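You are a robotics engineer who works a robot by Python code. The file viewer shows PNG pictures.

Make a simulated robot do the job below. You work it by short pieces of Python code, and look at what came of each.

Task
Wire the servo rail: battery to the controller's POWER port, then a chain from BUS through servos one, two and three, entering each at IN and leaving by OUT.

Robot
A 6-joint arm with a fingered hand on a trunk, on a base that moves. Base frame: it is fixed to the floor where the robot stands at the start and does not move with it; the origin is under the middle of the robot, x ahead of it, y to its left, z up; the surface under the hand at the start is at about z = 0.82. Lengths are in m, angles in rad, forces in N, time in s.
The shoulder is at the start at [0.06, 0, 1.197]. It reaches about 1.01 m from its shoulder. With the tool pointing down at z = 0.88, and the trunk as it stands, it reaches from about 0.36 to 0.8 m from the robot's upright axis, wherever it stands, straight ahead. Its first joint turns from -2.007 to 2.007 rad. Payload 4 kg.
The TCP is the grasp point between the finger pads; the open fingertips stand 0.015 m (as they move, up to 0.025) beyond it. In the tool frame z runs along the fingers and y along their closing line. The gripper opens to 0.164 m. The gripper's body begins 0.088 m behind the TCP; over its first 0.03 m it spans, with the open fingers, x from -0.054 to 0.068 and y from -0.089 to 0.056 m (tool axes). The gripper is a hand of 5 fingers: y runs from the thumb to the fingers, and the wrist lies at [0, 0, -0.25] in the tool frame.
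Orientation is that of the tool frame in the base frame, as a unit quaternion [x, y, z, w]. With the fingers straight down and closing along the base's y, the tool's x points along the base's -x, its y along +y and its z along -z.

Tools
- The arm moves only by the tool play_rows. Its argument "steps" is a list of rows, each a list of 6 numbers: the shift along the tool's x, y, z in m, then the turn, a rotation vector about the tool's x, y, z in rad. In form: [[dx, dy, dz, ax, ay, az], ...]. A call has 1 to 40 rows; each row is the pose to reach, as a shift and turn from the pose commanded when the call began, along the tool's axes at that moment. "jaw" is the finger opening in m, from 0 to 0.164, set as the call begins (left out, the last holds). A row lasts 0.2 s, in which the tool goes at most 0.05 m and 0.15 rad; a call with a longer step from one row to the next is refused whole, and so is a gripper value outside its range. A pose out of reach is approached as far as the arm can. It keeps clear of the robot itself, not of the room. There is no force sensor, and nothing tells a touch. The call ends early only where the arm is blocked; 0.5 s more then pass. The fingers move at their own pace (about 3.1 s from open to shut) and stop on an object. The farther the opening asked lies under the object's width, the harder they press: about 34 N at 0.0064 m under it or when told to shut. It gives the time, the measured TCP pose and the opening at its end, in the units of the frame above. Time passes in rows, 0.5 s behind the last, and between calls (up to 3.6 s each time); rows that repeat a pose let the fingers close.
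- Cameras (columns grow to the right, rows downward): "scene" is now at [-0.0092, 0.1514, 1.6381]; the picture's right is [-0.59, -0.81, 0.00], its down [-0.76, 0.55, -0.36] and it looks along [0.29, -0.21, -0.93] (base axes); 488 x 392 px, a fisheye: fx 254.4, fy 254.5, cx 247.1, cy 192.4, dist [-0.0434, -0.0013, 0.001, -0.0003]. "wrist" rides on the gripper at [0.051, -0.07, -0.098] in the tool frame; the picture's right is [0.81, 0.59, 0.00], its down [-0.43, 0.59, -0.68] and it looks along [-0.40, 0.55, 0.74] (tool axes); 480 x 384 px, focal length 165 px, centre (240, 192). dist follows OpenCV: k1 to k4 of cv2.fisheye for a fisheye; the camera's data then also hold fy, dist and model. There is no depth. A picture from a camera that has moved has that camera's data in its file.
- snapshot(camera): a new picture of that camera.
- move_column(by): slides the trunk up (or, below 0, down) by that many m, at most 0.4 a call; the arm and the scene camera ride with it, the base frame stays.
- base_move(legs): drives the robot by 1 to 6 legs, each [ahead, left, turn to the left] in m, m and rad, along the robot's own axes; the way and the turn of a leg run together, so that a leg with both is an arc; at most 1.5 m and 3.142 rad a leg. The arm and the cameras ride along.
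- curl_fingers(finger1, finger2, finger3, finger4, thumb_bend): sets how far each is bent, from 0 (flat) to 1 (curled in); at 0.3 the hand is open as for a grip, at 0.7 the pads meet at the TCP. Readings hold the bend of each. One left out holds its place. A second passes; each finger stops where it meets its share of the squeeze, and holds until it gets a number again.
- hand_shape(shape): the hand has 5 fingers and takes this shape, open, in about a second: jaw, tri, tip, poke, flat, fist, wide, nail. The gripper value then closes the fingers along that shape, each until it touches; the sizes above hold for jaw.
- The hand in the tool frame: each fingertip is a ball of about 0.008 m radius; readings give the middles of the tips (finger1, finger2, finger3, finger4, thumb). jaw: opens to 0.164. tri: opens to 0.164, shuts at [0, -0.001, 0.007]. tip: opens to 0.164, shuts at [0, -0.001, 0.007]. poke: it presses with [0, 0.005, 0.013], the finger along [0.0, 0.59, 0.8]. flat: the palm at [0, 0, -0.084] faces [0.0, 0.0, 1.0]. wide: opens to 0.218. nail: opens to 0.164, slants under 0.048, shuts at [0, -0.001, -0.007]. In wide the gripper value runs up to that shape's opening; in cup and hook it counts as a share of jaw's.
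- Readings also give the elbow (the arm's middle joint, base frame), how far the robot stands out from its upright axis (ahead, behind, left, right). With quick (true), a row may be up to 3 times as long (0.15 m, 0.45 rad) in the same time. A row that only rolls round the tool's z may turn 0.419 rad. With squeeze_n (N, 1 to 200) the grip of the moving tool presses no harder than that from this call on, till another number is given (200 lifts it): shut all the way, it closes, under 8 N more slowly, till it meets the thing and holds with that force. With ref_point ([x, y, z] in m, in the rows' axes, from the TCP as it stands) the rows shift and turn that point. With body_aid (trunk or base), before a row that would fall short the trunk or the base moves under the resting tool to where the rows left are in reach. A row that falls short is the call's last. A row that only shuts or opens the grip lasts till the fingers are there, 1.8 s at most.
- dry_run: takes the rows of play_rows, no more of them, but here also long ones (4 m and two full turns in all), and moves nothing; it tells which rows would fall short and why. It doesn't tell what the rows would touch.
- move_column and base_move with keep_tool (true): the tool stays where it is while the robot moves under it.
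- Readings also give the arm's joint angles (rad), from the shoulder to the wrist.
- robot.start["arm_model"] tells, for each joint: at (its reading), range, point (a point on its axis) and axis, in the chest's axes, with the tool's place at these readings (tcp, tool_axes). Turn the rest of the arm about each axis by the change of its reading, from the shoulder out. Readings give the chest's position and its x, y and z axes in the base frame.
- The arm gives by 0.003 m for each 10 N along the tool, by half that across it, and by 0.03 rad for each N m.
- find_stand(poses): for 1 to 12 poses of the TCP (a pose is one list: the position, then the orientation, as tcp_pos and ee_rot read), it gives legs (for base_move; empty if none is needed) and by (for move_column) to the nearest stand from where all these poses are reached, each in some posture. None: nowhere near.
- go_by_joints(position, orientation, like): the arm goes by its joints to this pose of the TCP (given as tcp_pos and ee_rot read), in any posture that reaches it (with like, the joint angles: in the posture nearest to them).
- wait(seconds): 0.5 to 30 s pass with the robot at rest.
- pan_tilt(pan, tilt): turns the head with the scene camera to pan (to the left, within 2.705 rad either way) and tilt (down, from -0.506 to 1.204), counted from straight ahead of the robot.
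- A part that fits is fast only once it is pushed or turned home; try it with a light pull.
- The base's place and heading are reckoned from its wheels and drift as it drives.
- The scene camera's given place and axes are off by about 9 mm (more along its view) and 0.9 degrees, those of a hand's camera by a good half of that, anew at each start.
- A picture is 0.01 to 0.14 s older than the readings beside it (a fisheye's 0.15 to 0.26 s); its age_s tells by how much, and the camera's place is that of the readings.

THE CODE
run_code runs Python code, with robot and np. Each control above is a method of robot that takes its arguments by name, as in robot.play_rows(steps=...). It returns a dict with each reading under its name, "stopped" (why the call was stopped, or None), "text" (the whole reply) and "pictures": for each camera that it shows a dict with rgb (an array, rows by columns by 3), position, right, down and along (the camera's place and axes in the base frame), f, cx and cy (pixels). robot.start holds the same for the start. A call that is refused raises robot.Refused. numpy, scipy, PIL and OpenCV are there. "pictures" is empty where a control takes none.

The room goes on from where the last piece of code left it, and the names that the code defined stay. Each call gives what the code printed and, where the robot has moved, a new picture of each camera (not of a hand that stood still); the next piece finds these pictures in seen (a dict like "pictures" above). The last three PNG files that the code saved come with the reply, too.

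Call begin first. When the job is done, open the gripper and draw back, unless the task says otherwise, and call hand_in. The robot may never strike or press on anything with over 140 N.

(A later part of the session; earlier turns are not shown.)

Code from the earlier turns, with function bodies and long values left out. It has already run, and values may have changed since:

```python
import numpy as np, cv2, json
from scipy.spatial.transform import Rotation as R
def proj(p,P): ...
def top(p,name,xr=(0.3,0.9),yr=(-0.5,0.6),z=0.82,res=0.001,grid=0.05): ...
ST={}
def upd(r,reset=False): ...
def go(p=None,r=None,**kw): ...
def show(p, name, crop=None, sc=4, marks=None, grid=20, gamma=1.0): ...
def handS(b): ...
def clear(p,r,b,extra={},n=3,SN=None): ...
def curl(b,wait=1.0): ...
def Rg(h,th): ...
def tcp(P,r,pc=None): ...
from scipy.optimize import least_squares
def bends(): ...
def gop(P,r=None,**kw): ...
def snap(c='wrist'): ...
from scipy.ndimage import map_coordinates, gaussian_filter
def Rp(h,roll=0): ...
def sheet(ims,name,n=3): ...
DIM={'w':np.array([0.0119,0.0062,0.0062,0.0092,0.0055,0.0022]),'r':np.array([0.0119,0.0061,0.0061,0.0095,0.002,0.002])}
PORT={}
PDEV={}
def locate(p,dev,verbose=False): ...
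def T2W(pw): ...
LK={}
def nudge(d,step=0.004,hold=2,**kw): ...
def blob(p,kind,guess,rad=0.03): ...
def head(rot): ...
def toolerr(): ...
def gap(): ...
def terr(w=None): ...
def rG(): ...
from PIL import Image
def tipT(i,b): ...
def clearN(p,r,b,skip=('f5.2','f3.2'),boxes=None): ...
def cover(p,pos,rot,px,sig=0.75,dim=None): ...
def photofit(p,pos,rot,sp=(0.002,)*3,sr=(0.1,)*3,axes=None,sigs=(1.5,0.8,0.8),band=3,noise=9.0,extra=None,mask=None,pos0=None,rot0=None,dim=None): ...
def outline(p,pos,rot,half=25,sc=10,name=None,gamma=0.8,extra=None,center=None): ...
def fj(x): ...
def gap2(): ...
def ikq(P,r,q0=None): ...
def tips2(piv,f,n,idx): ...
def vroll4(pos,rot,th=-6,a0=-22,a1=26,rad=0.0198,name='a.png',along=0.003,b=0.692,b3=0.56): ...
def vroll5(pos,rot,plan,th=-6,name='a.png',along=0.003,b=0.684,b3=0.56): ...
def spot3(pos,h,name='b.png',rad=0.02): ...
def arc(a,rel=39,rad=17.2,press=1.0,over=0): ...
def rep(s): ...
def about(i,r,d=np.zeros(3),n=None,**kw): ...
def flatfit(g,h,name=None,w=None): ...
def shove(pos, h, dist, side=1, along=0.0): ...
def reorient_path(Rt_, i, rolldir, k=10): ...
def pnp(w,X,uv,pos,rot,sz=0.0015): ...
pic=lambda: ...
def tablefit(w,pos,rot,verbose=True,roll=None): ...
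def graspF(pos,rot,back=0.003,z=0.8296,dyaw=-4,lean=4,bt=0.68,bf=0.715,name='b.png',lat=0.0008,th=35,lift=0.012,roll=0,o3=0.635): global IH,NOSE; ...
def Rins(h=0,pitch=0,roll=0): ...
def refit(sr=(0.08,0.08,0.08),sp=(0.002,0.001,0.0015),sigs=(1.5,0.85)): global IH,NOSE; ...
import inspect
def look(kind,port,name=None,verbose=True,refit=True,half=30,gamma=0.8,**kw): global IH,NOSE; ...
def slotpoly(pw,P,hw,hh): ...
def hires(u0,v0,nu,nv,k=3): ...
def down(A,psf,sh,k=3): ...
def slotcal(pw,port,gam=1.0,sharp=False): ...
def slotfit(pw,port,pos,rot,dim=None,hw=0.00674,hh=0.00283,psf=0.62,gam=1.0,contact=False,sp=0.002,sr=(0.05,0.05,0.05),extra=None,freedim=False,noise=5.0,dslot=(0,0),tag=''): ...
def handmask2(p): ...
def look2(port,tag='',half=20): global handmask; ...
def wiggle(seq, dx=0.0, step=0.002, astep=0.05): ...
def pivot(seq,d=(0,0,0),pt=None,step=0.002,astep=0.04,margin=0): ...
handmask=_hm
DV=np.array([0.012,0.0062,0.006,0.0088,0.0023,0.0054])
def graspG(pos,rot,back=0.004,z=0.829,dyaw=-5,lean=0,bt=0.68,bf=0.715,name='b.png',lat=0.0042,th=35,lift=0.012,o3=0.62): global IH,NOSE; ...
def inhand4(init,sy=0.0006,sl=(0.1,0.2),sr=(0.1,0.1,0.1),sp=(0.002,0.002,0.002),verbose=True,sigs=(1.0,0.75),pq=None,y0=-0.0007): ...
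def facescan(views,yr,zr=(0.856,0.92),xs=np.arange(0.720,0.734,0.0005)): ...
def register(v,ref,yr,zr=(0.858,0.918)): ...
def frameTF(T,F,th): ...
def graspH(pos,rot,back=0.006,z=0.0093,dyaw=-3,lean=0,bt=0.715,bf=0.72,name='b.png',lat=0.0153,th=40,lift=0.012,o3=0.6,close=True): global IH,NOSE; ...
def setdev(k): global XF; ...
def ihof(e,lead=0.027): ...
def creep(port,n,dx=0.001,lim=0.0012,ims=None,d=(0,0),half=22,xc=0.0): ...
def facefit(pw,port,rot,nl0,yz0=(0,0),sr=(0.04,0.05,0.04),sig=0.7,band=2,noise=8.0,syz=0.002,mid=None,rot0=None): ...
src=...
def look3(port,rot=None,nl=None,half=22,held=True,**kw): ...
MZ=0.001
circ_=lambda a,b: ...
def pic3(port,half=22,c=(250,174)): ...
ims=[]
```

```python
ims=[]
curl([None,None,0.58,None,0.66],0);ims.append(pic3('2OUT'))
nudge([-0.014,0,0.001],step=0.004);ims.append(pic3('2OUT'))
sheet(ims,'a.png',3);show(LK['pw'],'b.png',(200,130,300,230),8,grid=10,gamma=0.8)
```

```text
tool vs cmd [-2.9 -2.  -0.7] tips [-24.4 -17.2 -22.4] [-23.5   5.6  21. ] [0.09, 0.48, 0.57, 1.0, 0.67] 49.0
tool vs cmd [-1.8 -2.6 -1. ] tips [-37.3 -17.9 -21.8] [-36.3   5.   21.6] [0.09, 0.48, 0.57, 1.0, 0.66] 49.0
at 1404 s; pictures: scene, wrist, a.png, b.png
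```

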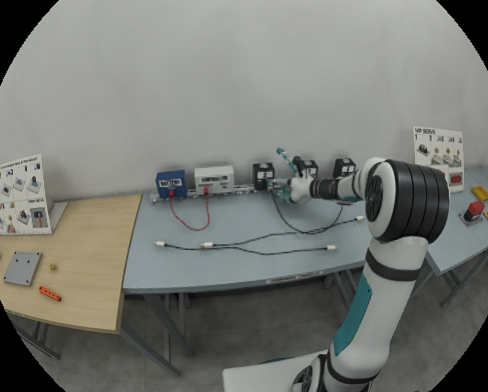

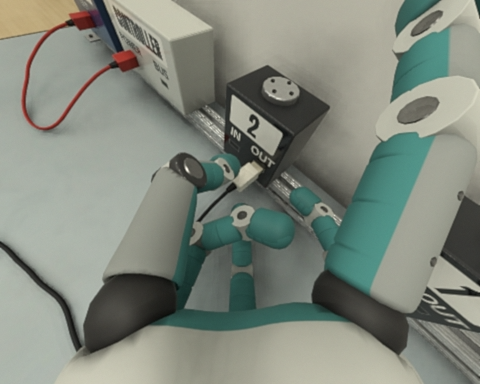

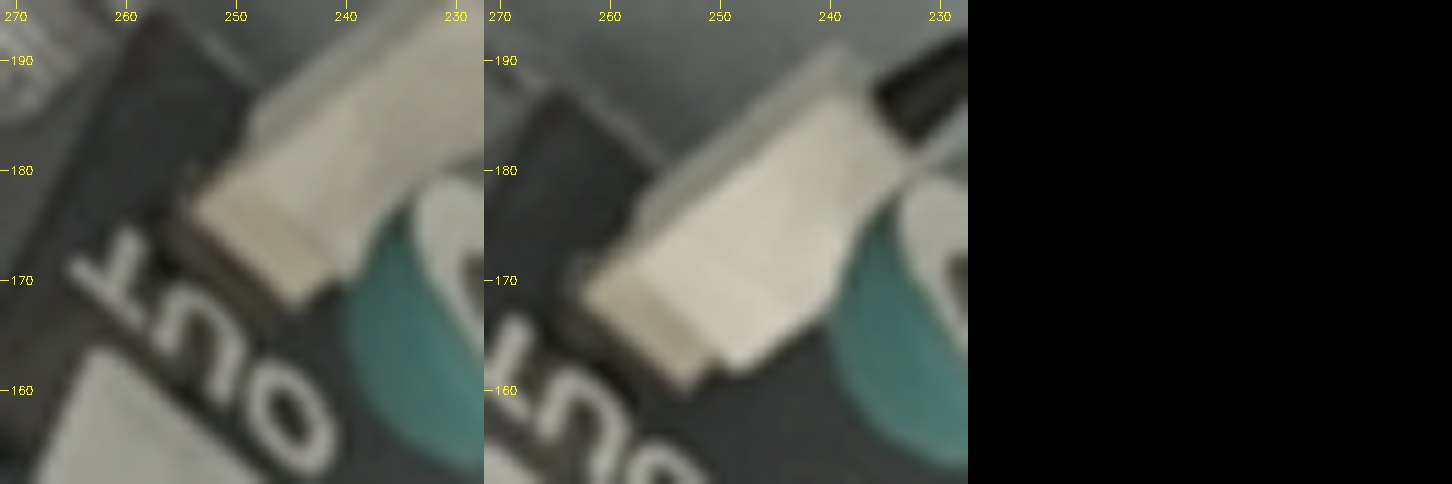

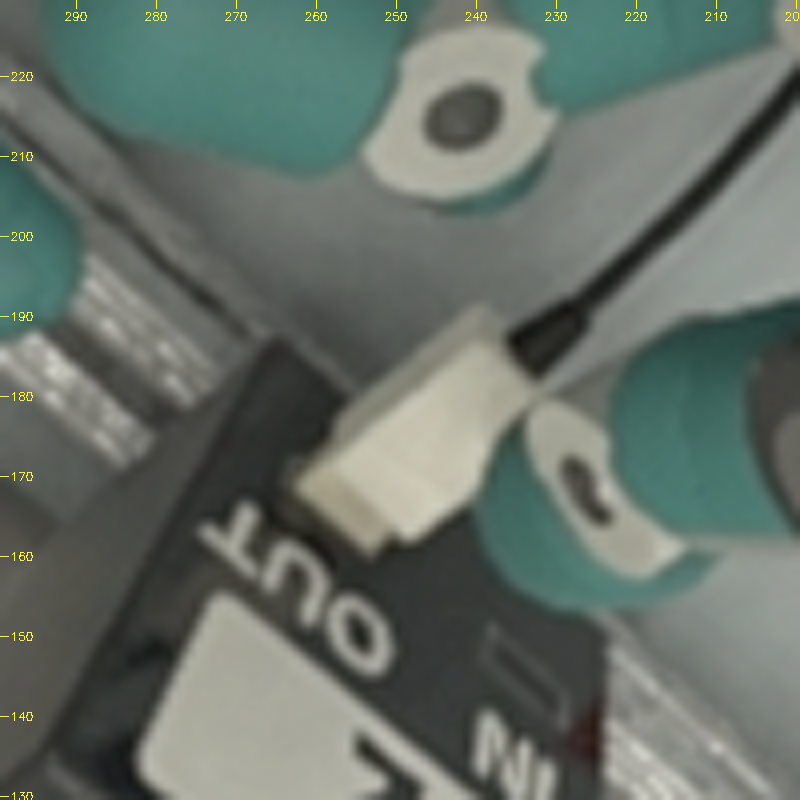

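```python
look3('2OUT',Rp(0,90),0.006,held=False,half=28);Image.fromarray(LK['im']).save('a.png')
G=Rg(0,35);T0=np.array([0,-0.0056,0.0053]);F0=tipT(2,0.635)
for e in [(27,20,-2),(27,15,-2),(24,20,0),(27,20,3),(27,25,0)]:
    ih=G.inv()*R.from_euler('xyz',e,degrees=True);r=LK['rot']*ih.inv();Tw=LK['pos']+LK['rot'].apply([-0.009,0.0153,0.0])
    b=bends();b[4]=0.715;b[2]=0.6
    print(e,'f3-thumb in plug',(ih.inv().apply(F0-T0)*1000).round(1),(ih.inv().apply(np.array([-0.0147,0.0177,0.0055]))*1000).round(1),clearN(tcp(Tw,r,T0),r,b)[:2])
    mid=np.array([-0.0075,0.0045,0.009]);N=mid+ih.apply([0.029,0.001,-0.001]);r=Rp(0,90)*ih.inv();b[2]=0.65
    for port in ('BUS','2IN'):
        P=PORT[port].copy();P[2]=0.869;o=[]
        for b2 in (0,0.35,0.45,0.5,0.55): b[1]=b2;o.append(float(clearN(tcp(P+[0.004,0,0],r,N),r,b)[0][0]))
        print('     ',port,o)
```

```text
visible 8.34 yz [ 1.43 -0.21] rpy [3.6 0.6 1.8] rms 11.6 | tool vs cmd [-1.8 -2.6 -1. ] tips [-37.3 -17.9 -21.8] [-36.3   5.   21.6] in plug [-16.7   0.2   6.7]
(27, 20, -2) f3-thumb in plug [ -0.7 -25.2   7.6] [  0.3 -23.6   1. ] [(np.float64(1.8), 'table', 'f3.0'), (np.float64(12.7), 'rail', 'f2.2')]
      BUS [-18.7, 5.7, 5.8, 3.7, -3.1]
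      2IN [2.6, 5.7, -3.3, -8.8, -3.6]
(27, 15, -2) f3-thumb in plug [ -1.1 -25.2   7.7] [ -0.5 -23.6   1. ] [(np.float64(3.4), 'table', 'f3.0'), (np.float64(11.6), 'rail', 'f2.2')]
      BUS [-17.7, 4.0, 7.7, 1.6, -6.2]
      2IN [0.7, 4.0, -5.8, -12.1, -6.3]
(24, 20, 0) f3-thumb in plug [ -1.5 -25.6   6. ] [ -0.4 -23.6  -0.6] [(np.float64(0.9), 'table', 'f3.0'), (np.float64(9.1), 'rail', 'f2.2')]
      BUS [-18.5, 0.0, 4.8, 3.9, -2.5]
      2IN [-5.8, 0.0, -3.2, -8.1, -3.0]
(27, 20, 3) f3-thumb in plug [ -2.8 -25.3   6.8] [ -1.4 -23.6   0.2] [(np.float64(4.5), 'table', 'f3.0'), (np.float64(10.0), 'rail', 'f2.2')]
      BUS [-19.1, 0.8, 6.1, 4.6, -1.5]
      2IN [-3.7, 0.8, -2.4, -7.0, -2.2]
(27, 25, 0) f3-thumb in plug [ -1.1 -25.4   7.2] [  0.5 -23.6   0.7] [(np.float64(1.1), 'table', 'f3.0'), (np.float64(13.1), 'rail', 'f2.2')]
      BUS [-19.7, 4.8, 4.8, 4.8, 0.7]
      2IN [1.5, 4.8, -0.8, -4.6, -0.2]
at 1404 s; pictures: a.png
```

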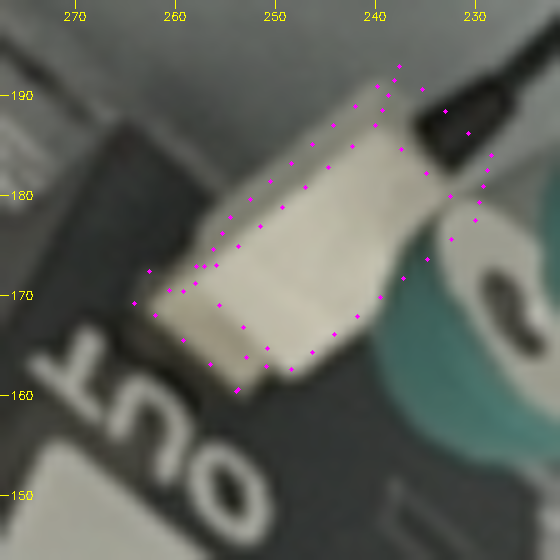

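```python
ims=[]
for nl,pi in ((0.006,0),(0.007,-4),(0.005,3)):
    look3('2OUT',R.from_euler('xyz',[90,pi,0],degrees=True),nl,held=False,half=28,syz=0.00015);ims.append(LK['im'])
sheet(ims,'a.png',3)
top(LK['pw'],'b.png',xr=(0.67,0.735),yr=(-0.035,0.015),z=PORT['2OUT'][2]+0.006,res=0.0001,grid=0.01);
```

```text
visible 8.12 yz [ 0.61 -0.02] rpy [ 1.1 -0.5  0.5] rms 11.9 | tool vs cmd [-1.8 -2.6 -1. ] tips [-37.3 -17.9 -21.8] [-36.3   5.   21.6] in plug [-16.8   0.4   6.7]
visible 8.14 yz [ 0.57 -0.06] rpy [ 0.9 -0.2  0.5] rms 12.2 | tool vs cmd [-1.8 -2.6 -1. ] tips [-37.4 -17.9 -21.8] [-36.3   4.9  21.6] in plug [-16.8   0.2   6.7]
visible 8.22 yz [ 0.61 -0.04] rpy [ 1.5 -0.1  0.5] rms 10.9 | tool vs cmd [-1.8 -2.6 -1. ] tips [-37.3 -17.9 -21.8] [-36.3   5.   21.6] in plug [-16.7   0.2   6.8]
at 1404 s; pictures: a.png, b.png
```

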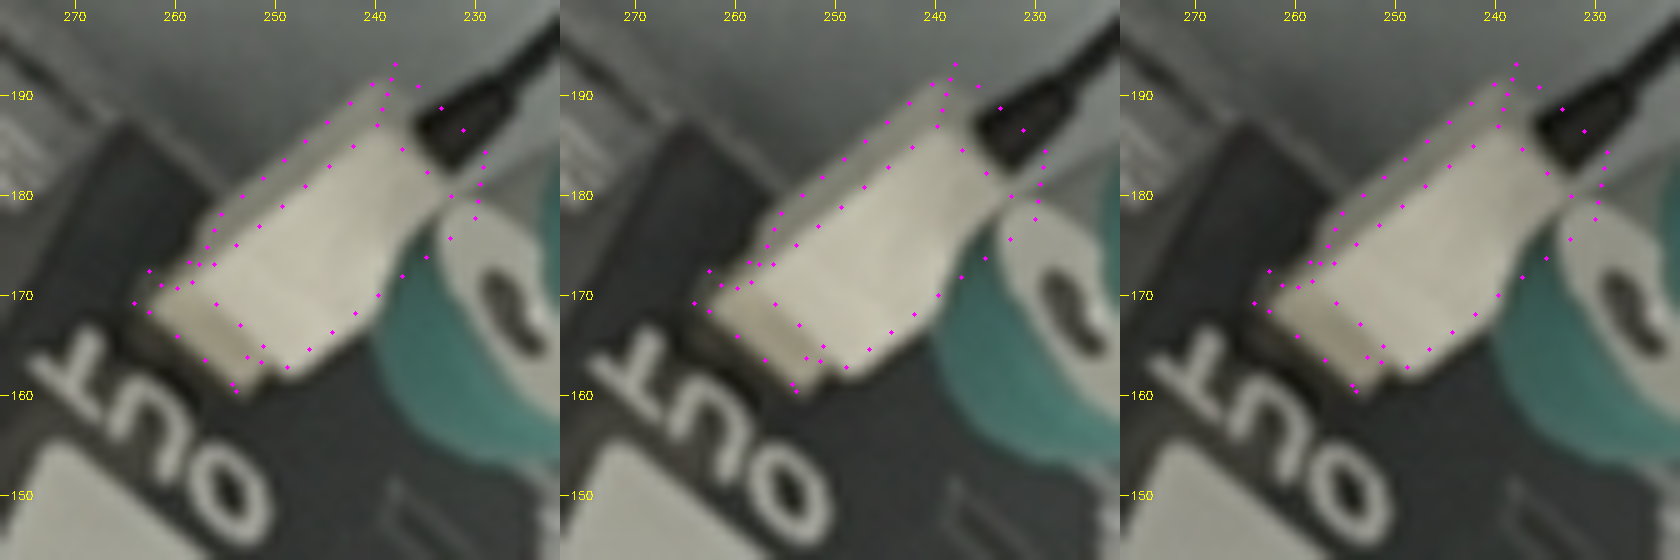

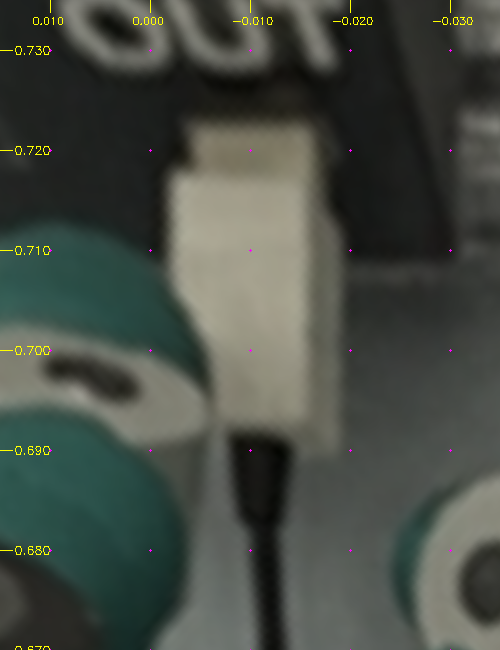

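```python
Ppos=PORT['2OUT']+[-0.0076-0.012,0.0003,0];Prot=Rp(0,90)
ih=G.inv()*R.from_euler('xyz',(25,18,2),degrees=True);r=Prot*ih.inv();Tw=Ppos+Prot.apply([-0.0075,0.0158,-0.0015])
curl([None,None,0.6,None,None],0)
te=toolerr();b=bends();b[4]=0.715;print(te,clearN(tcp(Tw,r,T0),r,b)[:3])
go(tcp(Tw+[-0.004,0,0.006]-te,r,T0),r,step=0.004,astep=0.05,hold=2,quiet=True,margin=1)
curl([None,None,None,None,0.715],0.3);ims=[pic3('2OUT')]
for i in range(2):
    d=Tw-(LK['tp']+LK['tr'].apply(T0))
    if abs(d).max()>0.0006: nudge(d*(1 if i==0 else 0.8));ims.append(pic3('2OUT'))
sheet(ims,'a.png',3);print((Tw-PORT['2OUT'])*1000,clearN(ST['p'],ST['R'],bends())[:3])
```

```text
[-0.0008 -0.0022 -0.0007] [(np.float64(5.7), 'table', 'f3.0'), (np.float64(11.7), 'rail', 'f2.2'), (np.float64(21.6), 's2', 'f2.2')]
Traceback (most recent call last):
  File "code215", line 6, in <module>
    curl([None,None,None,None,0.715],0.3);ims=[pic3('2OUT')]
    ~~~~^^^^^^^^^^^^^^^^^^^^^^^^^^^^^^^^^
  File "code18", line 8, in curl
    if wait: r=upd(robot.wait(seconds=wait))
                   ~~~~~~~~~~^^^^^^^^^^^^^^
Refused: 0.3 is not a number from 0.5 to 30
at 1408 s; pictures: scene, wrist
```

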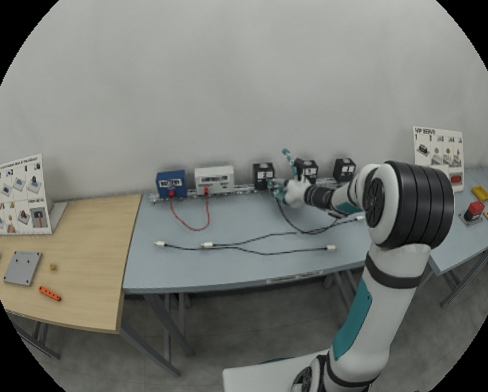

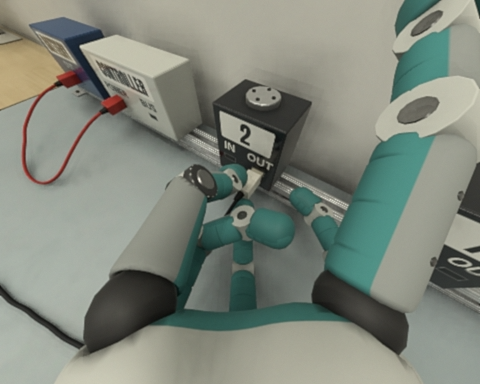

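```python
upd(robot.wait(seconds=0.5));ims=[pic3('2OUT')]
for i in range(2):
    d=Tw-(LK['tp']+LK['tr'].apply(T0))
    if abs(d).max()>0.0006: nudge(d*(1 if i==0 else 0.8));ims.append(pic3('2OUT'))
sheet(ims,'a.png',3);print((Tw-PORT['2OUT'])*1000,clearN(ST['p'],ST['R'],bends())[:3])
```

```text
tool vs cmd [-2.4 -2.3 -1.8] tips [-37.2  -1.8 -14.3] [-33.9   1.9  20.1] [0.09, 0.48, 0.58, 1.0, 0.69] 34.8
tool vs cmd [-3.  -2.3 -1. ] tips [-27.4 -15.  -18.1] [-28.7   2.   16.1] [0.09, 0.48, 0.59, 1.0, 0.69] 38.2
tool vs cmd [-2.6 -1.6 -1.5] tips [-31.4  -2.7 -16.9] [-27.9   2.8  14.9] [0.09, 0.48, 0.6, 1.0, 0.69] 32.4
[-27.1   1.8  15.8] [(np.float64(4.3), 'table', 'f3.0'), (np.float64(10.1), 'rail', 'f2.2'), (np.float64(20.7), 's2', 'f2.2')]
at 1412 s; pictures: scene, wrist, a.png
```

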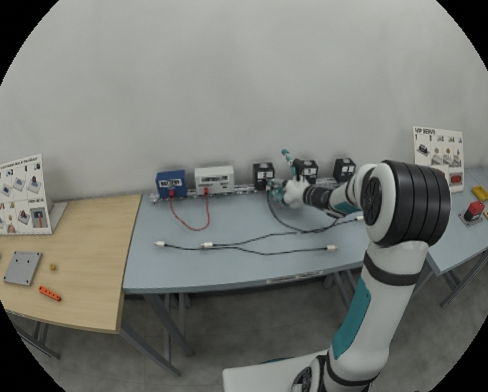

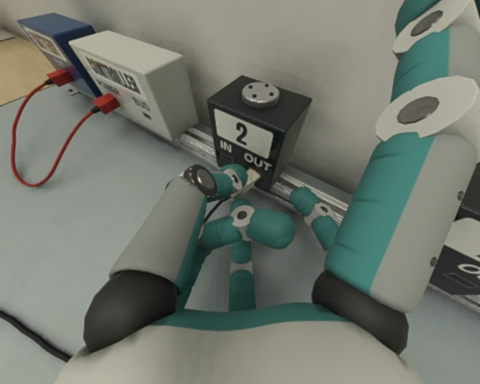

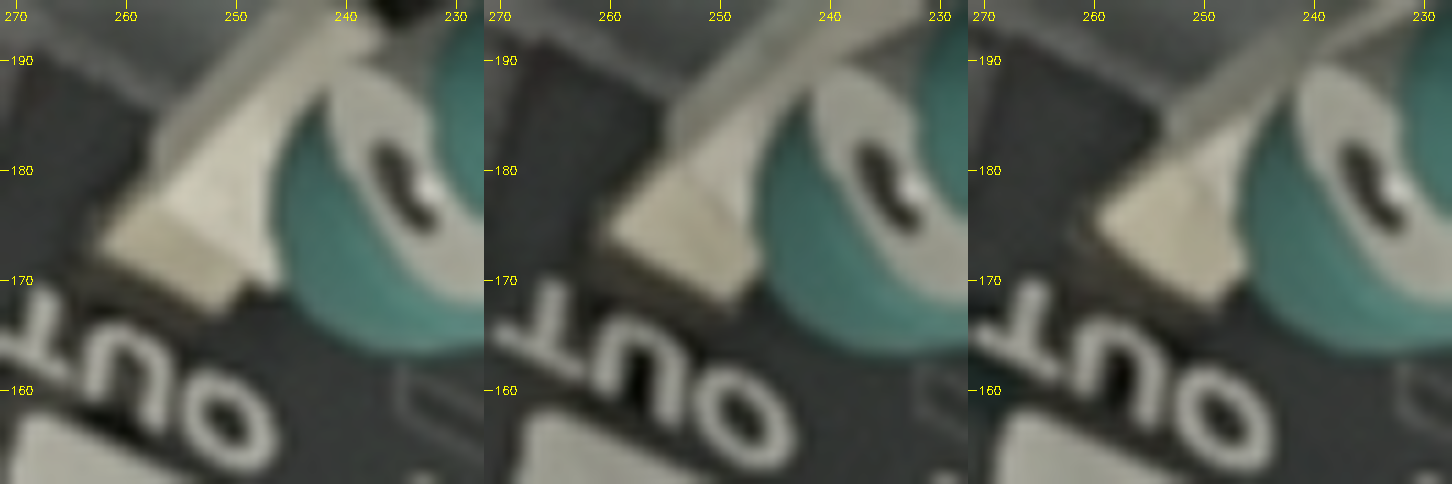

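```python
show(LK['pw'],'a.png',(170,140,290,260),7,grid=10,gamma=0.7)
print([((LK['tp']+LK['tr'].apply(t)-PORT['2OUT'])*1000).round(1) for t in LK['tips']],LK['tips'][2],tipT(2,0.6))
S,N=handS(bends());C=LK['tr'].apply(S[:,:3])+LK['tp']-PORT['2OUT']
print([(n,(c*1000).round(0).tolist(),round(s*1000)) for n,c,s in zip(N,C,S[:,3]) if n[:2] in('f3','f4')][::2])
s=snap('scene');top(s,'b.png',xr=(0.38,0.8),yr=(-0.45,0.2),res=0.0007);
```

```text
[array([ 21.2, -49.3, 106.6]), array([ -1.7, -45.3,  -3.9]), array([-31.4,  -2.7, -16.9]), array([-55.2, -44. ,  31.2]), array([-27.9,   2.8,  14.9])] [-0.0183  0.0218  0.0076] [-0.0165  0.0227  0.0065]
[('f3.0', [-114.0, -61.0, -4.0], 13), ('f3.0', [-100.0, -52.0, -16.0], 12), ('f3.0', [-86.0, -42.0, -28.0], 12), ('f3.1', [-79.0, -38.0, -33.0], 12), ('f3.1', [-68.0, -30.0, -32.0], 11), ('f3.1', [-57.0, -23.0, -31.0], 10), ('f3.2', [-52.0, -19.0, -30.0], 10), ('f3.2', [-43.0, -13.0, -24.0], 9), ('f3.2', [-35.0, -8.0, -19.0], 8), ('f4.0', [-131.0, -21.0, 24.0], 13), ('f4.0', [-114.0, -13.0, 20.0], 12), ('f4.0', [-97.0, -6.0, 16.0], 12), ('f4.1', [-88.0, -2.0, 14.0], 12), ('f4.1', [-79.0, -10.0, 17.0], 11), ('f4.1', [-69.0, -18.0, 20.0], 10), ('f4.2', [-64.0, -22.0, 22.0], 10), ('f4.2', [-61.0, -31.0, 26.0], 9), ('f4.2', [-57.0, -40.0, 30.0], 8)]
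at 1412 s; pictures: a.png, b.png
```

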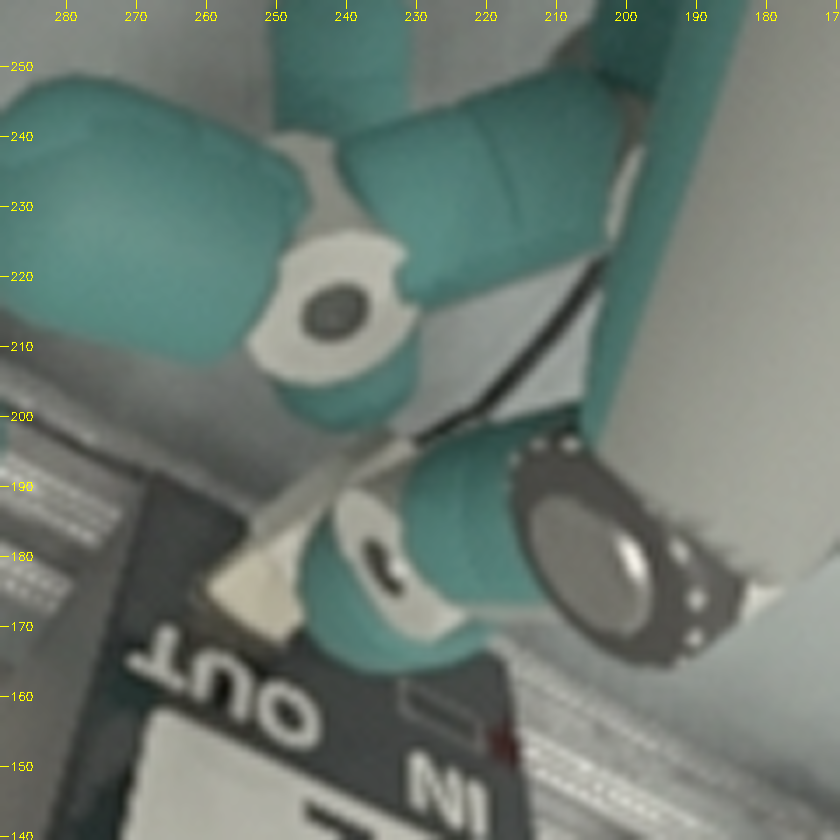

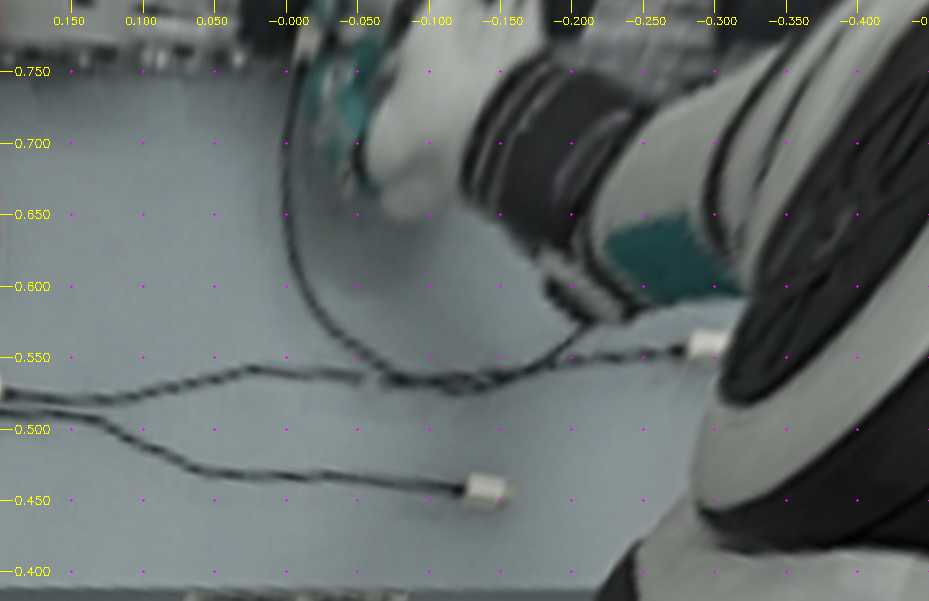

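```python
ims=[]
for i in range(3):
    upd(robot.wait(seconds=0.5));ims.append(pic3('2OUT'))
for e in ((90,0,0),(90,0,-10),(90,-10,0)):
    look3('2OUT',R.from_euler('xyz',e,degrees=True),0.008,held=False,half=22,syz=0.0005,sr=(0.15,0.2,0.2));ims.append(cv2.resize(LK['im'],ims[0].shape[:2]))
sheet(ims,'a.png',3)
```

```text
tool vs cmd [-2.6 -1.6 -1.5] tips [-31.1  -4.2 -15.9] [-27.9   2.8  14.9] [0.09, 0.48, 0.6, 1.0, 0.69] 31.7
tool vs cmd [-2.6 -1.6 -1.5] tips [-31.1  -4.2 -15.9] [-27.9   2.7  14.9] [0.09, 0.48, 0.6, 1.0, 0.69] 31.7
tool vs cmd [-2.6 -1.6 -1.5] tips [-31.1  -4.2 -15.9] [-27.9   2.8  14.9] [0.09, 0.48, 0.6, 1.0, 0.69] 31.7
visible 14.18 yz [ 0.71 -1.37] rpy [ 8.7 13.8 -6.3] rms 10.8 | tool vs cmd [-2.6 -1.6 -1.6] tips [-31.1  -4.2 -15.9] [-27.9   2.8  14.9] in plug [-2.3 -5.4  5.5]
visible 8.78 yz [0.96 0.55] rpy [  1.3 -13.9 -13.4] rms 9.9 | tool vs cmd [-2.6 -1.6 -1.6] tips [-31.1  -4.2 -15.9] [-27.9   2.8  14.9] in plug [-6.9  5.9  8.4]
visible 8.84 yz [1.03 0.47] rpy [  1.2 -12.8 -12.8] rms 11.2 | tool vs cmd [-2.6 -1.6 -1.6] tips [-31.1  -4.2 -15.9] [-27.9   2.8  14.9] in plug [-7.1  5.5  8.1]
at 1413 s; pictures: scene, wrist, a.png
```

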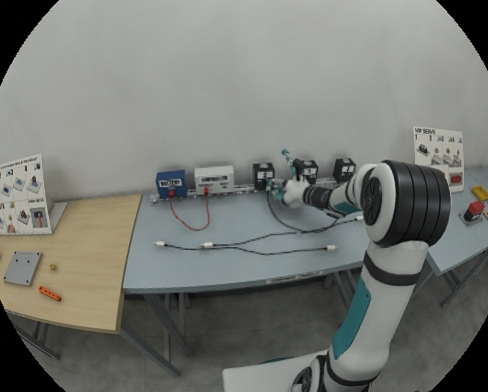

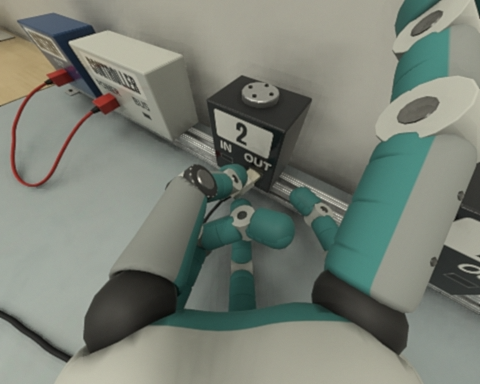

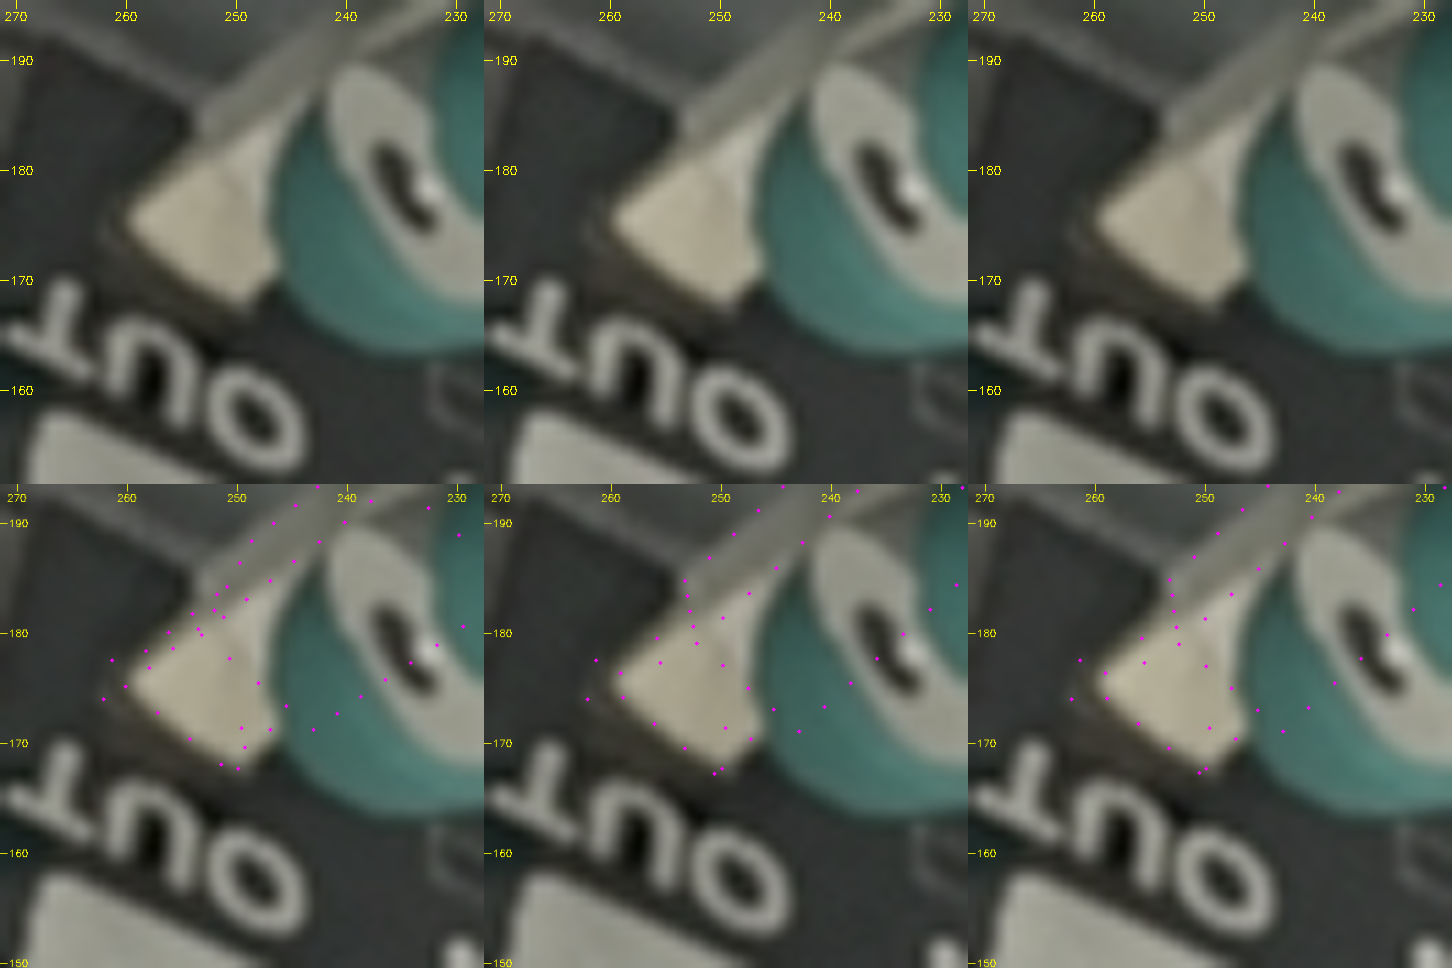

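```python
nudge([-0.012,-0.008,0.003],step=0.003)
curl([None,None,0.59,None,0.66],0.5)
look3('2OUT',R.from_euler('xyz',(90,-13,-13),degrees=True),0.0088,held=False,half=28,syz=0.0005,sr=(0.15,0.25,0.25));Image.fromarray(LK['im']).save('a.png')
Ppos,Prot=LK['pos'],LK['rot']
for e in [(30,15,5),(36,15,5),(40,20,10),(36,25,10),(42,25,12)]:
    ih=G.inv()*R.from_euler('xyz',e,degrees=True);r=Prot*ih.inv();Tw=Ppos+Prot.apply([-0.004,0.0155,-0.003]);b=bends();b[4]=0.715;b[2]=0.6
    print(e,(ih.inv().apply(F0-T0)*1000).round(1),clearN(tcp(Tw,r,T0),r,b)[:2])
```

```text
visible 8.45 yz [0.72 0.98] rpy [ 12.1 -38.4 -15.9] rms 13.5 | tool vs cmd [-3.4 -1.9 -1.2] tips [-44.3 -12.7 -15.4] [-39.7   1.   26.9] in plug [-6.8 30.8 11.6]
(30, 15, 5) [ -4.1 -24.8   8.1] [(np.float64(-92.4), 'table', 'wrist'), (np.float64(8.6), 'rail', 'f2.2')]
(36, 15, 5) [ -4.1 -23.8  10.6] [(np.float64(-79.0), 'table', 'wrist'), (np.float64(13.6), 'rail', 'f2.2')]
(40, 20, 10) [ -5.7 -23.3  11. ] [(np.float64(-76.1), 'table', 'wrist'), (np.float64(14.6), 'rail', 'f2.2')]
(36, 25, 10) [ -5.1 -24.3   9. ] [(np.float64(-98.0), 'table', 'wrist'), (np.float64(12.2), 'rail', 'f2.2')]
(42, 25, 12) [ -5.9 -23.2  11. ] [(np.float64(-84.3), 'table', 'wrist'), (np.float64(16.8), 'rail', 'f2.2')]
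at 1416 s; pictures: scene, wrist, a.png
```

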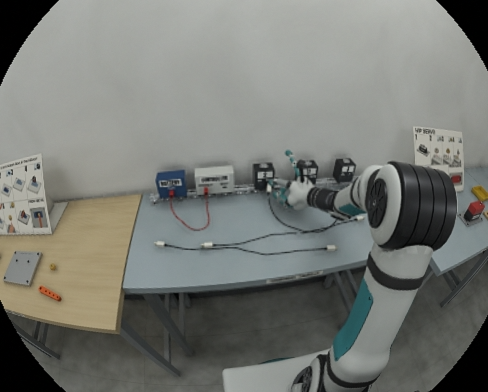

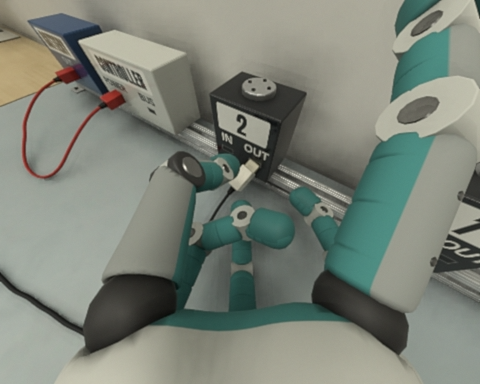

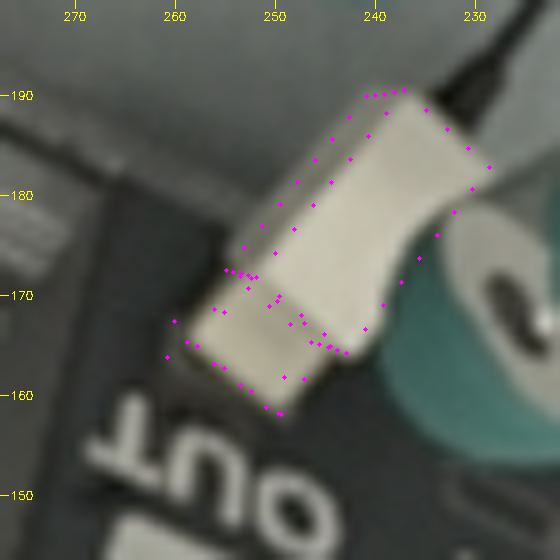

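```python
nudge([-0.006,0.022,0.001],step=0.003);nudge([-0.02,0.012,0.0],step=0.004);ims=[show(snap(),None,(170,110,310,250),4)]
go(ST['cp']+[-0.03,-0.03,0.03],step=0.01,quiet=True)
curl([None,0,None,None,None],0)
gop([0.62,-0.01,0.89],Rg(0,25),quiet=True,hold=2);w=snap();ims.append(show(w,None,(170,110,310,250),4));sheet(ims,'a.png',2)
top(w,'b.png',xr=(0.58,0.74),yr=(-0.08,0.1),z=0.828,res=0.00025,grid=0.02);
```

```text
at 1426 s; pictures: scene, wrist, a.png, b.png
```

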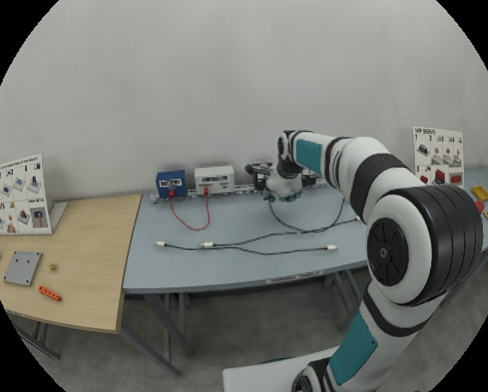

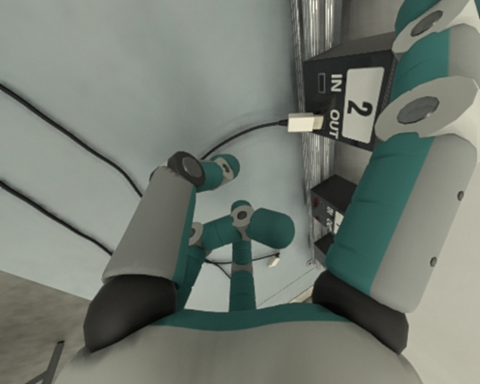

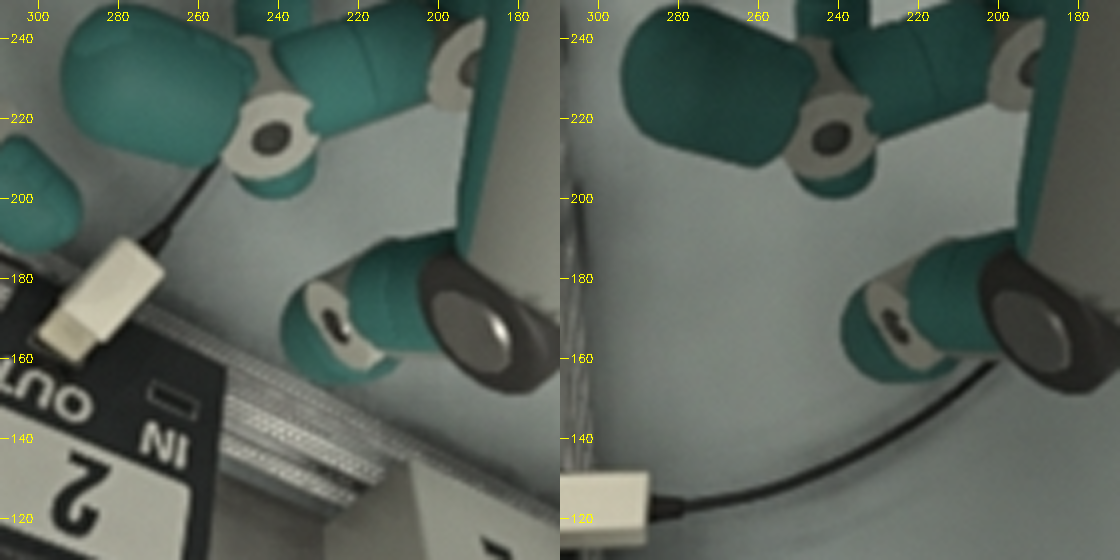

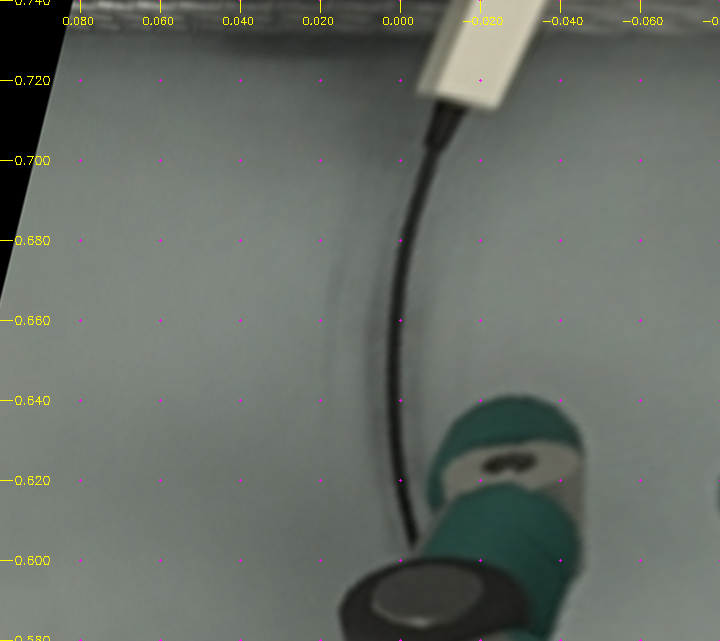

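```python
look3('2OUT',R.from_euler('xyz',(95,-35,-13),degrees=True),0.0088,held=False,half=28,syz=0.001,sr=(0.3,0.6,0.4))
Ppos,Prot=LK['pos'],LK['rot'];outline(LK['pw'],Ppos,Prot,30,10,'a.png');print(Ppos,Prot.apply([1,0,0]),Prot.apply([0,1,0]))
```

```text
visible 11.10 yz [-0.7  -0.53] rpy [ -3.8 -20.6 -18.4] rms 8.7 | tool vs cmd [-1.8 -1.2 -0.4] tips [-112.   -30.1   16.7] [-106.8   14.1   19.8] in plug [-65.3  50.4  44.9]
[ 0.7047 -0.0037  0.8616] [ 0.8881 -0.2956  0.3521] [-0.3125  0.1737  0.9339]
at 1426 s; pictures: a.png
```

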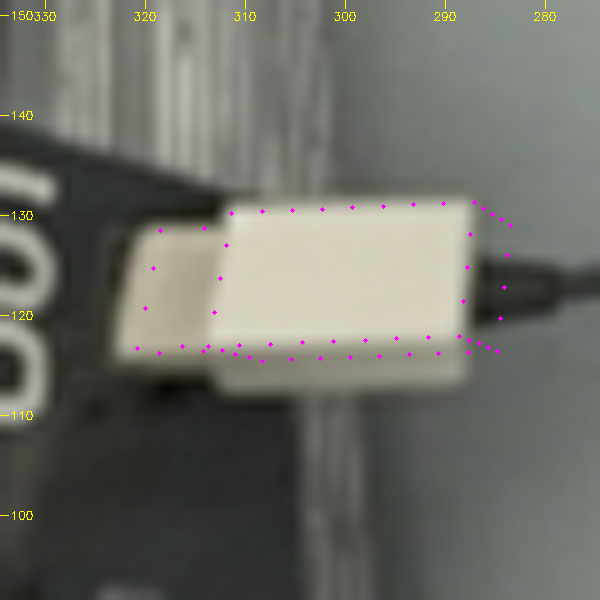

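```python
Prot=R.from_euler('xyz',(100,-38,-15),degrees=True);Ppos=PORT['2OUT']+[0,0.0003,0.0005]-Prot.apply([0.0208,0,0])
a,b,inf=photofit(LK['pw'],Ppos,Prot,sp=(0.001,)*3,sr=(0.15,0.1,0.1),sigs=(2,1.2,0.8));print(a,b.as_euler('xyz',degrees=True),inf['rms']);outline(LK['pw'],a,b,30,10,'a.png')
Bt=a+b.apply([-0.019,0,0]);print(Bt,proj(LK['pw'],Bt))
r=Rg(-10,42);bb=bends();bb[2]=bb[4]=0.66;print(clearN(tcp(Bt,r),r,bb),clear(tcp(Bt,r),r,bb))
```

```text
[ 0.7082 -0.0059  0.8591] [ 86.6908 -33.0389 -16.0056] 8.617197373458456
[ 0.6929 -0.0015  0.8487] [280.0046 123.9179]
[(np.float64(2.5), 's2', 'f1.2'), (np.float64(27.5), 'wall', 'f1.2'), (np.float64(30.0), 's1', 'f2.2'), (np.float64(30.7), 'table', 'f3.1')] [(np.float64(2.5), 's2', 'f1.2'), (np.float64(20.3), 'table', 'f3.2'), (np.float64(23.8), 'rail', 'f5.2')]
at 1426 s; pictures: a.png
```

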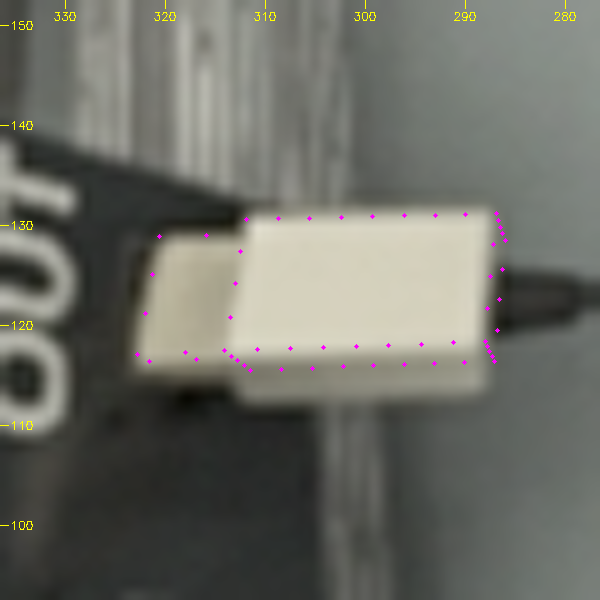

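```python
Bt=np.array([0.6925,-0.0015,0.848]);r=Rg(0,44);print(clearN(tcp(Bt,r),r,bb)[:2])
curl([None,None,0.645,None,0.66],0)
gop(Bt+[-0.012,0,0.022],r,quiet=True,hold=2,step=0.01);e=terr()
gop(Bt-e,r,quiet=True,hold=2,step=0.004);ims=[show(snap(),None,(205,145,275,215),6,grid=10)]
curl([None,None,None,None,0.70],0);curl([None,None,0.73,None,None],0.5);print(gap());ims.append(show(snap(),None,(205,145,275,215),6,grid=10))
gop(Bt-e+[-0.03,0.003,-0.003],r,quiet=True,step=0.004,hold=1);ims.append(show(snap(),None,(205,145,275,215),6,grid=10));print(gap())
sheet(ims,'a.png',3)
```

```text
[(np.float64(8.7), 's2', 'f1.1'), (np.float64(29.3), 'table', 'f3.1')]
15.3
16.1
at 1436 s; pictures: scene, wrist, a.png
```

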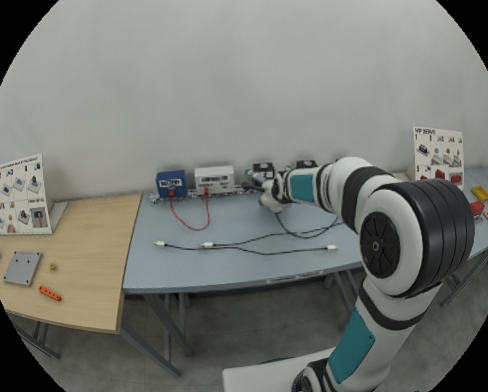

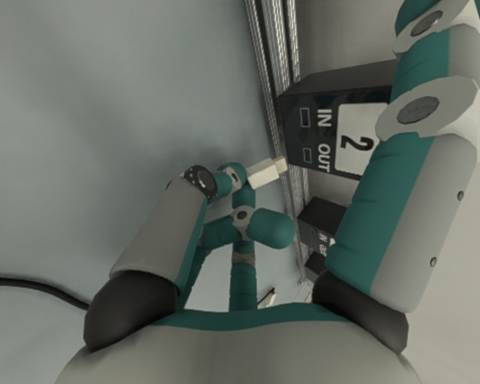

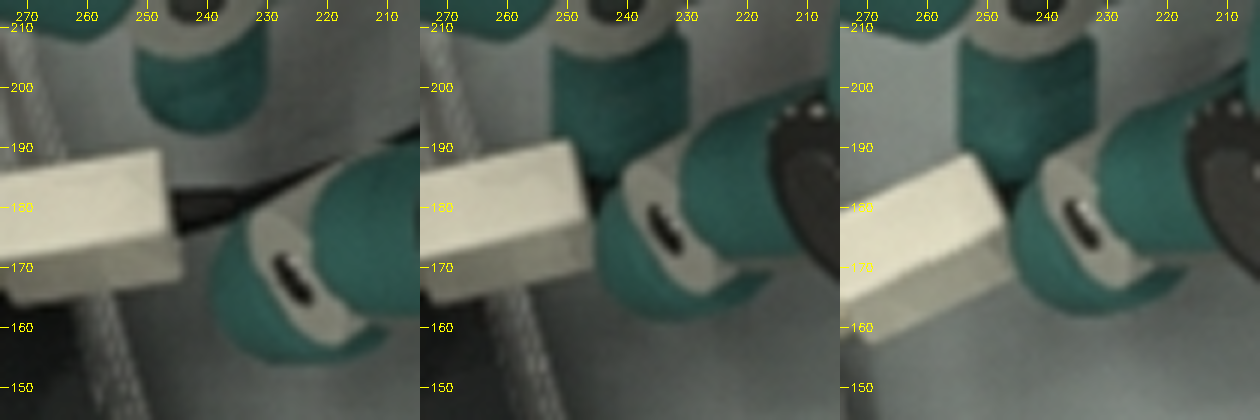

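```python
gop([0.62,0.03,0.842],Rg(20,38),quiet=True,step=0.008)
gop([0.59,0.10,0.838],Rg(45,35),quiet=True,step=0.008)
gop([0.59,0.10,0.830],Rg(45,35),quiet=True,step=0.004,margin=-1)
curl([None,None,0.6,None,0.62],0.5);nudge([0,0,0.02],margin=-2)
gop([0.59,0.105,0.856],Rg(45,20),quiet=True,hold=3);w=snap()
g=blob(w,'w',np.array([0.603,0.114,0.826]),0.03);print(g)
DIM['w']=DV
for ro in (0,90):
    a,b,inf=photofit(w,np.r_[g[:2],0.8268],Rp(45,ro),sp=(0.004,0.004,0.0005),sr=(0.02,0.02,0.25) if ro==0 else (0.02,0.25,0.02),sigs=(3,2,1.2,0.8));print(ro,a,b.as_euler('xyz',degrees=True),inf['rms'],inf['cost']);ims.append(outline(w,a,b,28,7))
sheet(ims[-2:],'a.png',2)
```

```text
[0.6075 0.1214 0.826 ]
0 [0.6023 0.1186 0.8279] [-2.9679  0.853  44.7203] 7.143260547555137 307.0169389678962
90 [0.6021 0.1187 0.8286] [86.2184  0.9519 44.4467] 6.745321096997719 236.84000295334116
at 1445 s; pictures: scene, wrist, a.png
```

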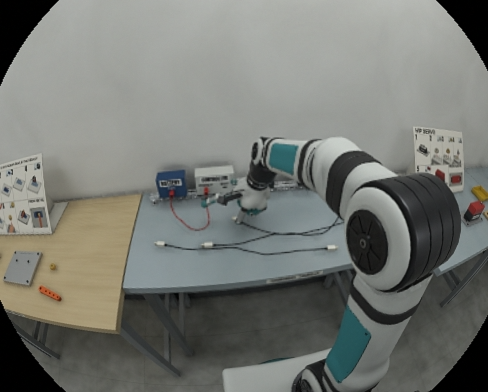

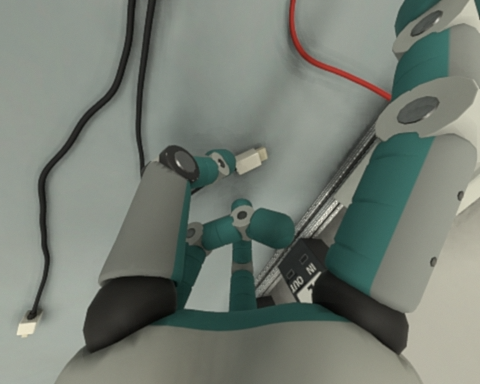

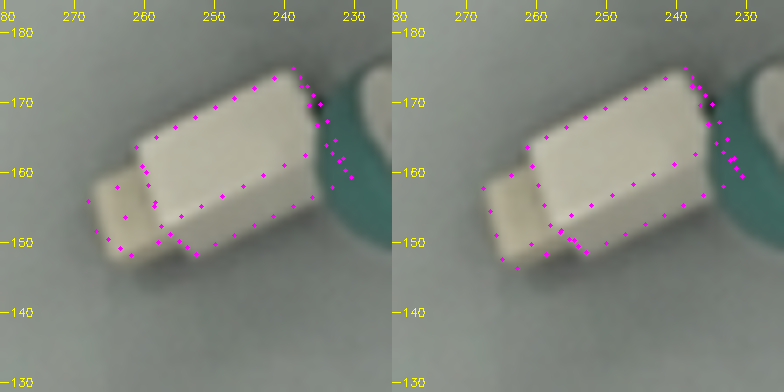

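```python
pos,rot=a,Rp(head(b),0)
RED={'redplug':([0.704,0.2036,0.8627],[0.728,0.216,0.875]),'redboot':([0.685,0.207,0.86],[0.704,0.213,0.872]),'redcab':([0.64,0.207,0.84],[0.685,0.213,0.866])}
setdev('ctl');b_=[0.01,0.015,0.645,1.0,0.715];mid=np.array([-0.007,0.0045,0.009])
for e in [(15.7,9.7,8.3),(15.7,17,8.3),(22,6,0),(22,12,0),(18,8,2),(18,12,2),(16,8,3),(14,8,3)]:
    ih=G.inv()*R.from_euler('xyz',e,degrees=True);N=mid+ih.apply([0.028,0.0007,-0.003]);r=ih.inv()
    print(e,[(float(x[0]),x[1],x[2]) for x in clear(tcp(PORT['BUS']+[0.002,0,0],r,N),r,b_,extra=RED,n=4)])
print(ST['r']['fingertips'][0],tipT(0,0),tipT(0,0.09))
```

```text
(15.7, 9.7, 8.3) [(5.3, 'ctl', 'f1.2'), (8.7, 'redboot', 'f5.1'), (10.1, 'redcab', 'f5.1'), (17.7, 'redplug', 'f5.1')]
(15.7, 17, 8.3) [(6.3, 'redcab', 'f5.0'), (9.3, 'redboot', 'f5.1'), (12.8, 'ctl', 'f1.2'), (19.7, 'redplug', 'f5.1')]
(22, 6, 0) [(-11.4, 'ctl', 'f1.2'), (7.5, 'redcab', 'f5.0'), (11.0, 'redboot', 'f5.1'), (21.3, 'redplug', 'f5.1')]
(22, 12, 0) [(-8.0, 'ctl', 'f1.2'), (4.1, 'redcab', 'f5.0'), (12.6, 'redboot', 'f5.1'), (23.1, 'redplug', 'f5.1')]
(18, 8, 2) [(-3.7, 'ctl', 'f1.2'), (9.9, 'redcab', 'f5.1'), (11.7, 'redboot', 'f5.1'), (21.0, 'redplug', 'f5.1')]
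(18, 12, 2) [(0.2, 'ctl', 'f1.2'), (7.6, 'redcab', 'f5.0'), (12.3, 'redboot', 'f5.1'), (22.0, 'redplug', 'f5.1')]
(16, 8, 3) [(0.1, 'ctl', 'f1.2'), (11.6, 'redcab', 'f5.1'), (12.1, 'redboot', 'f5.1'), (20.7, 'redplug', 'f5.1')]
(14, 8, 3) [(3.2, 'ctl', 'f1.2'), (13.3, 'redboot', 'f5.1'), (13.5, 'redcab', 'f5.1'), (21.1, 'redplug', 'f5.1')]
[0.1103, -0.0362, -0.009] [ 0.1114 -0.0362 -0.0107] [ 0.1036 -0.0337 -0.0052]
at 1445 s; pictures: none, as the robot has not moved
```

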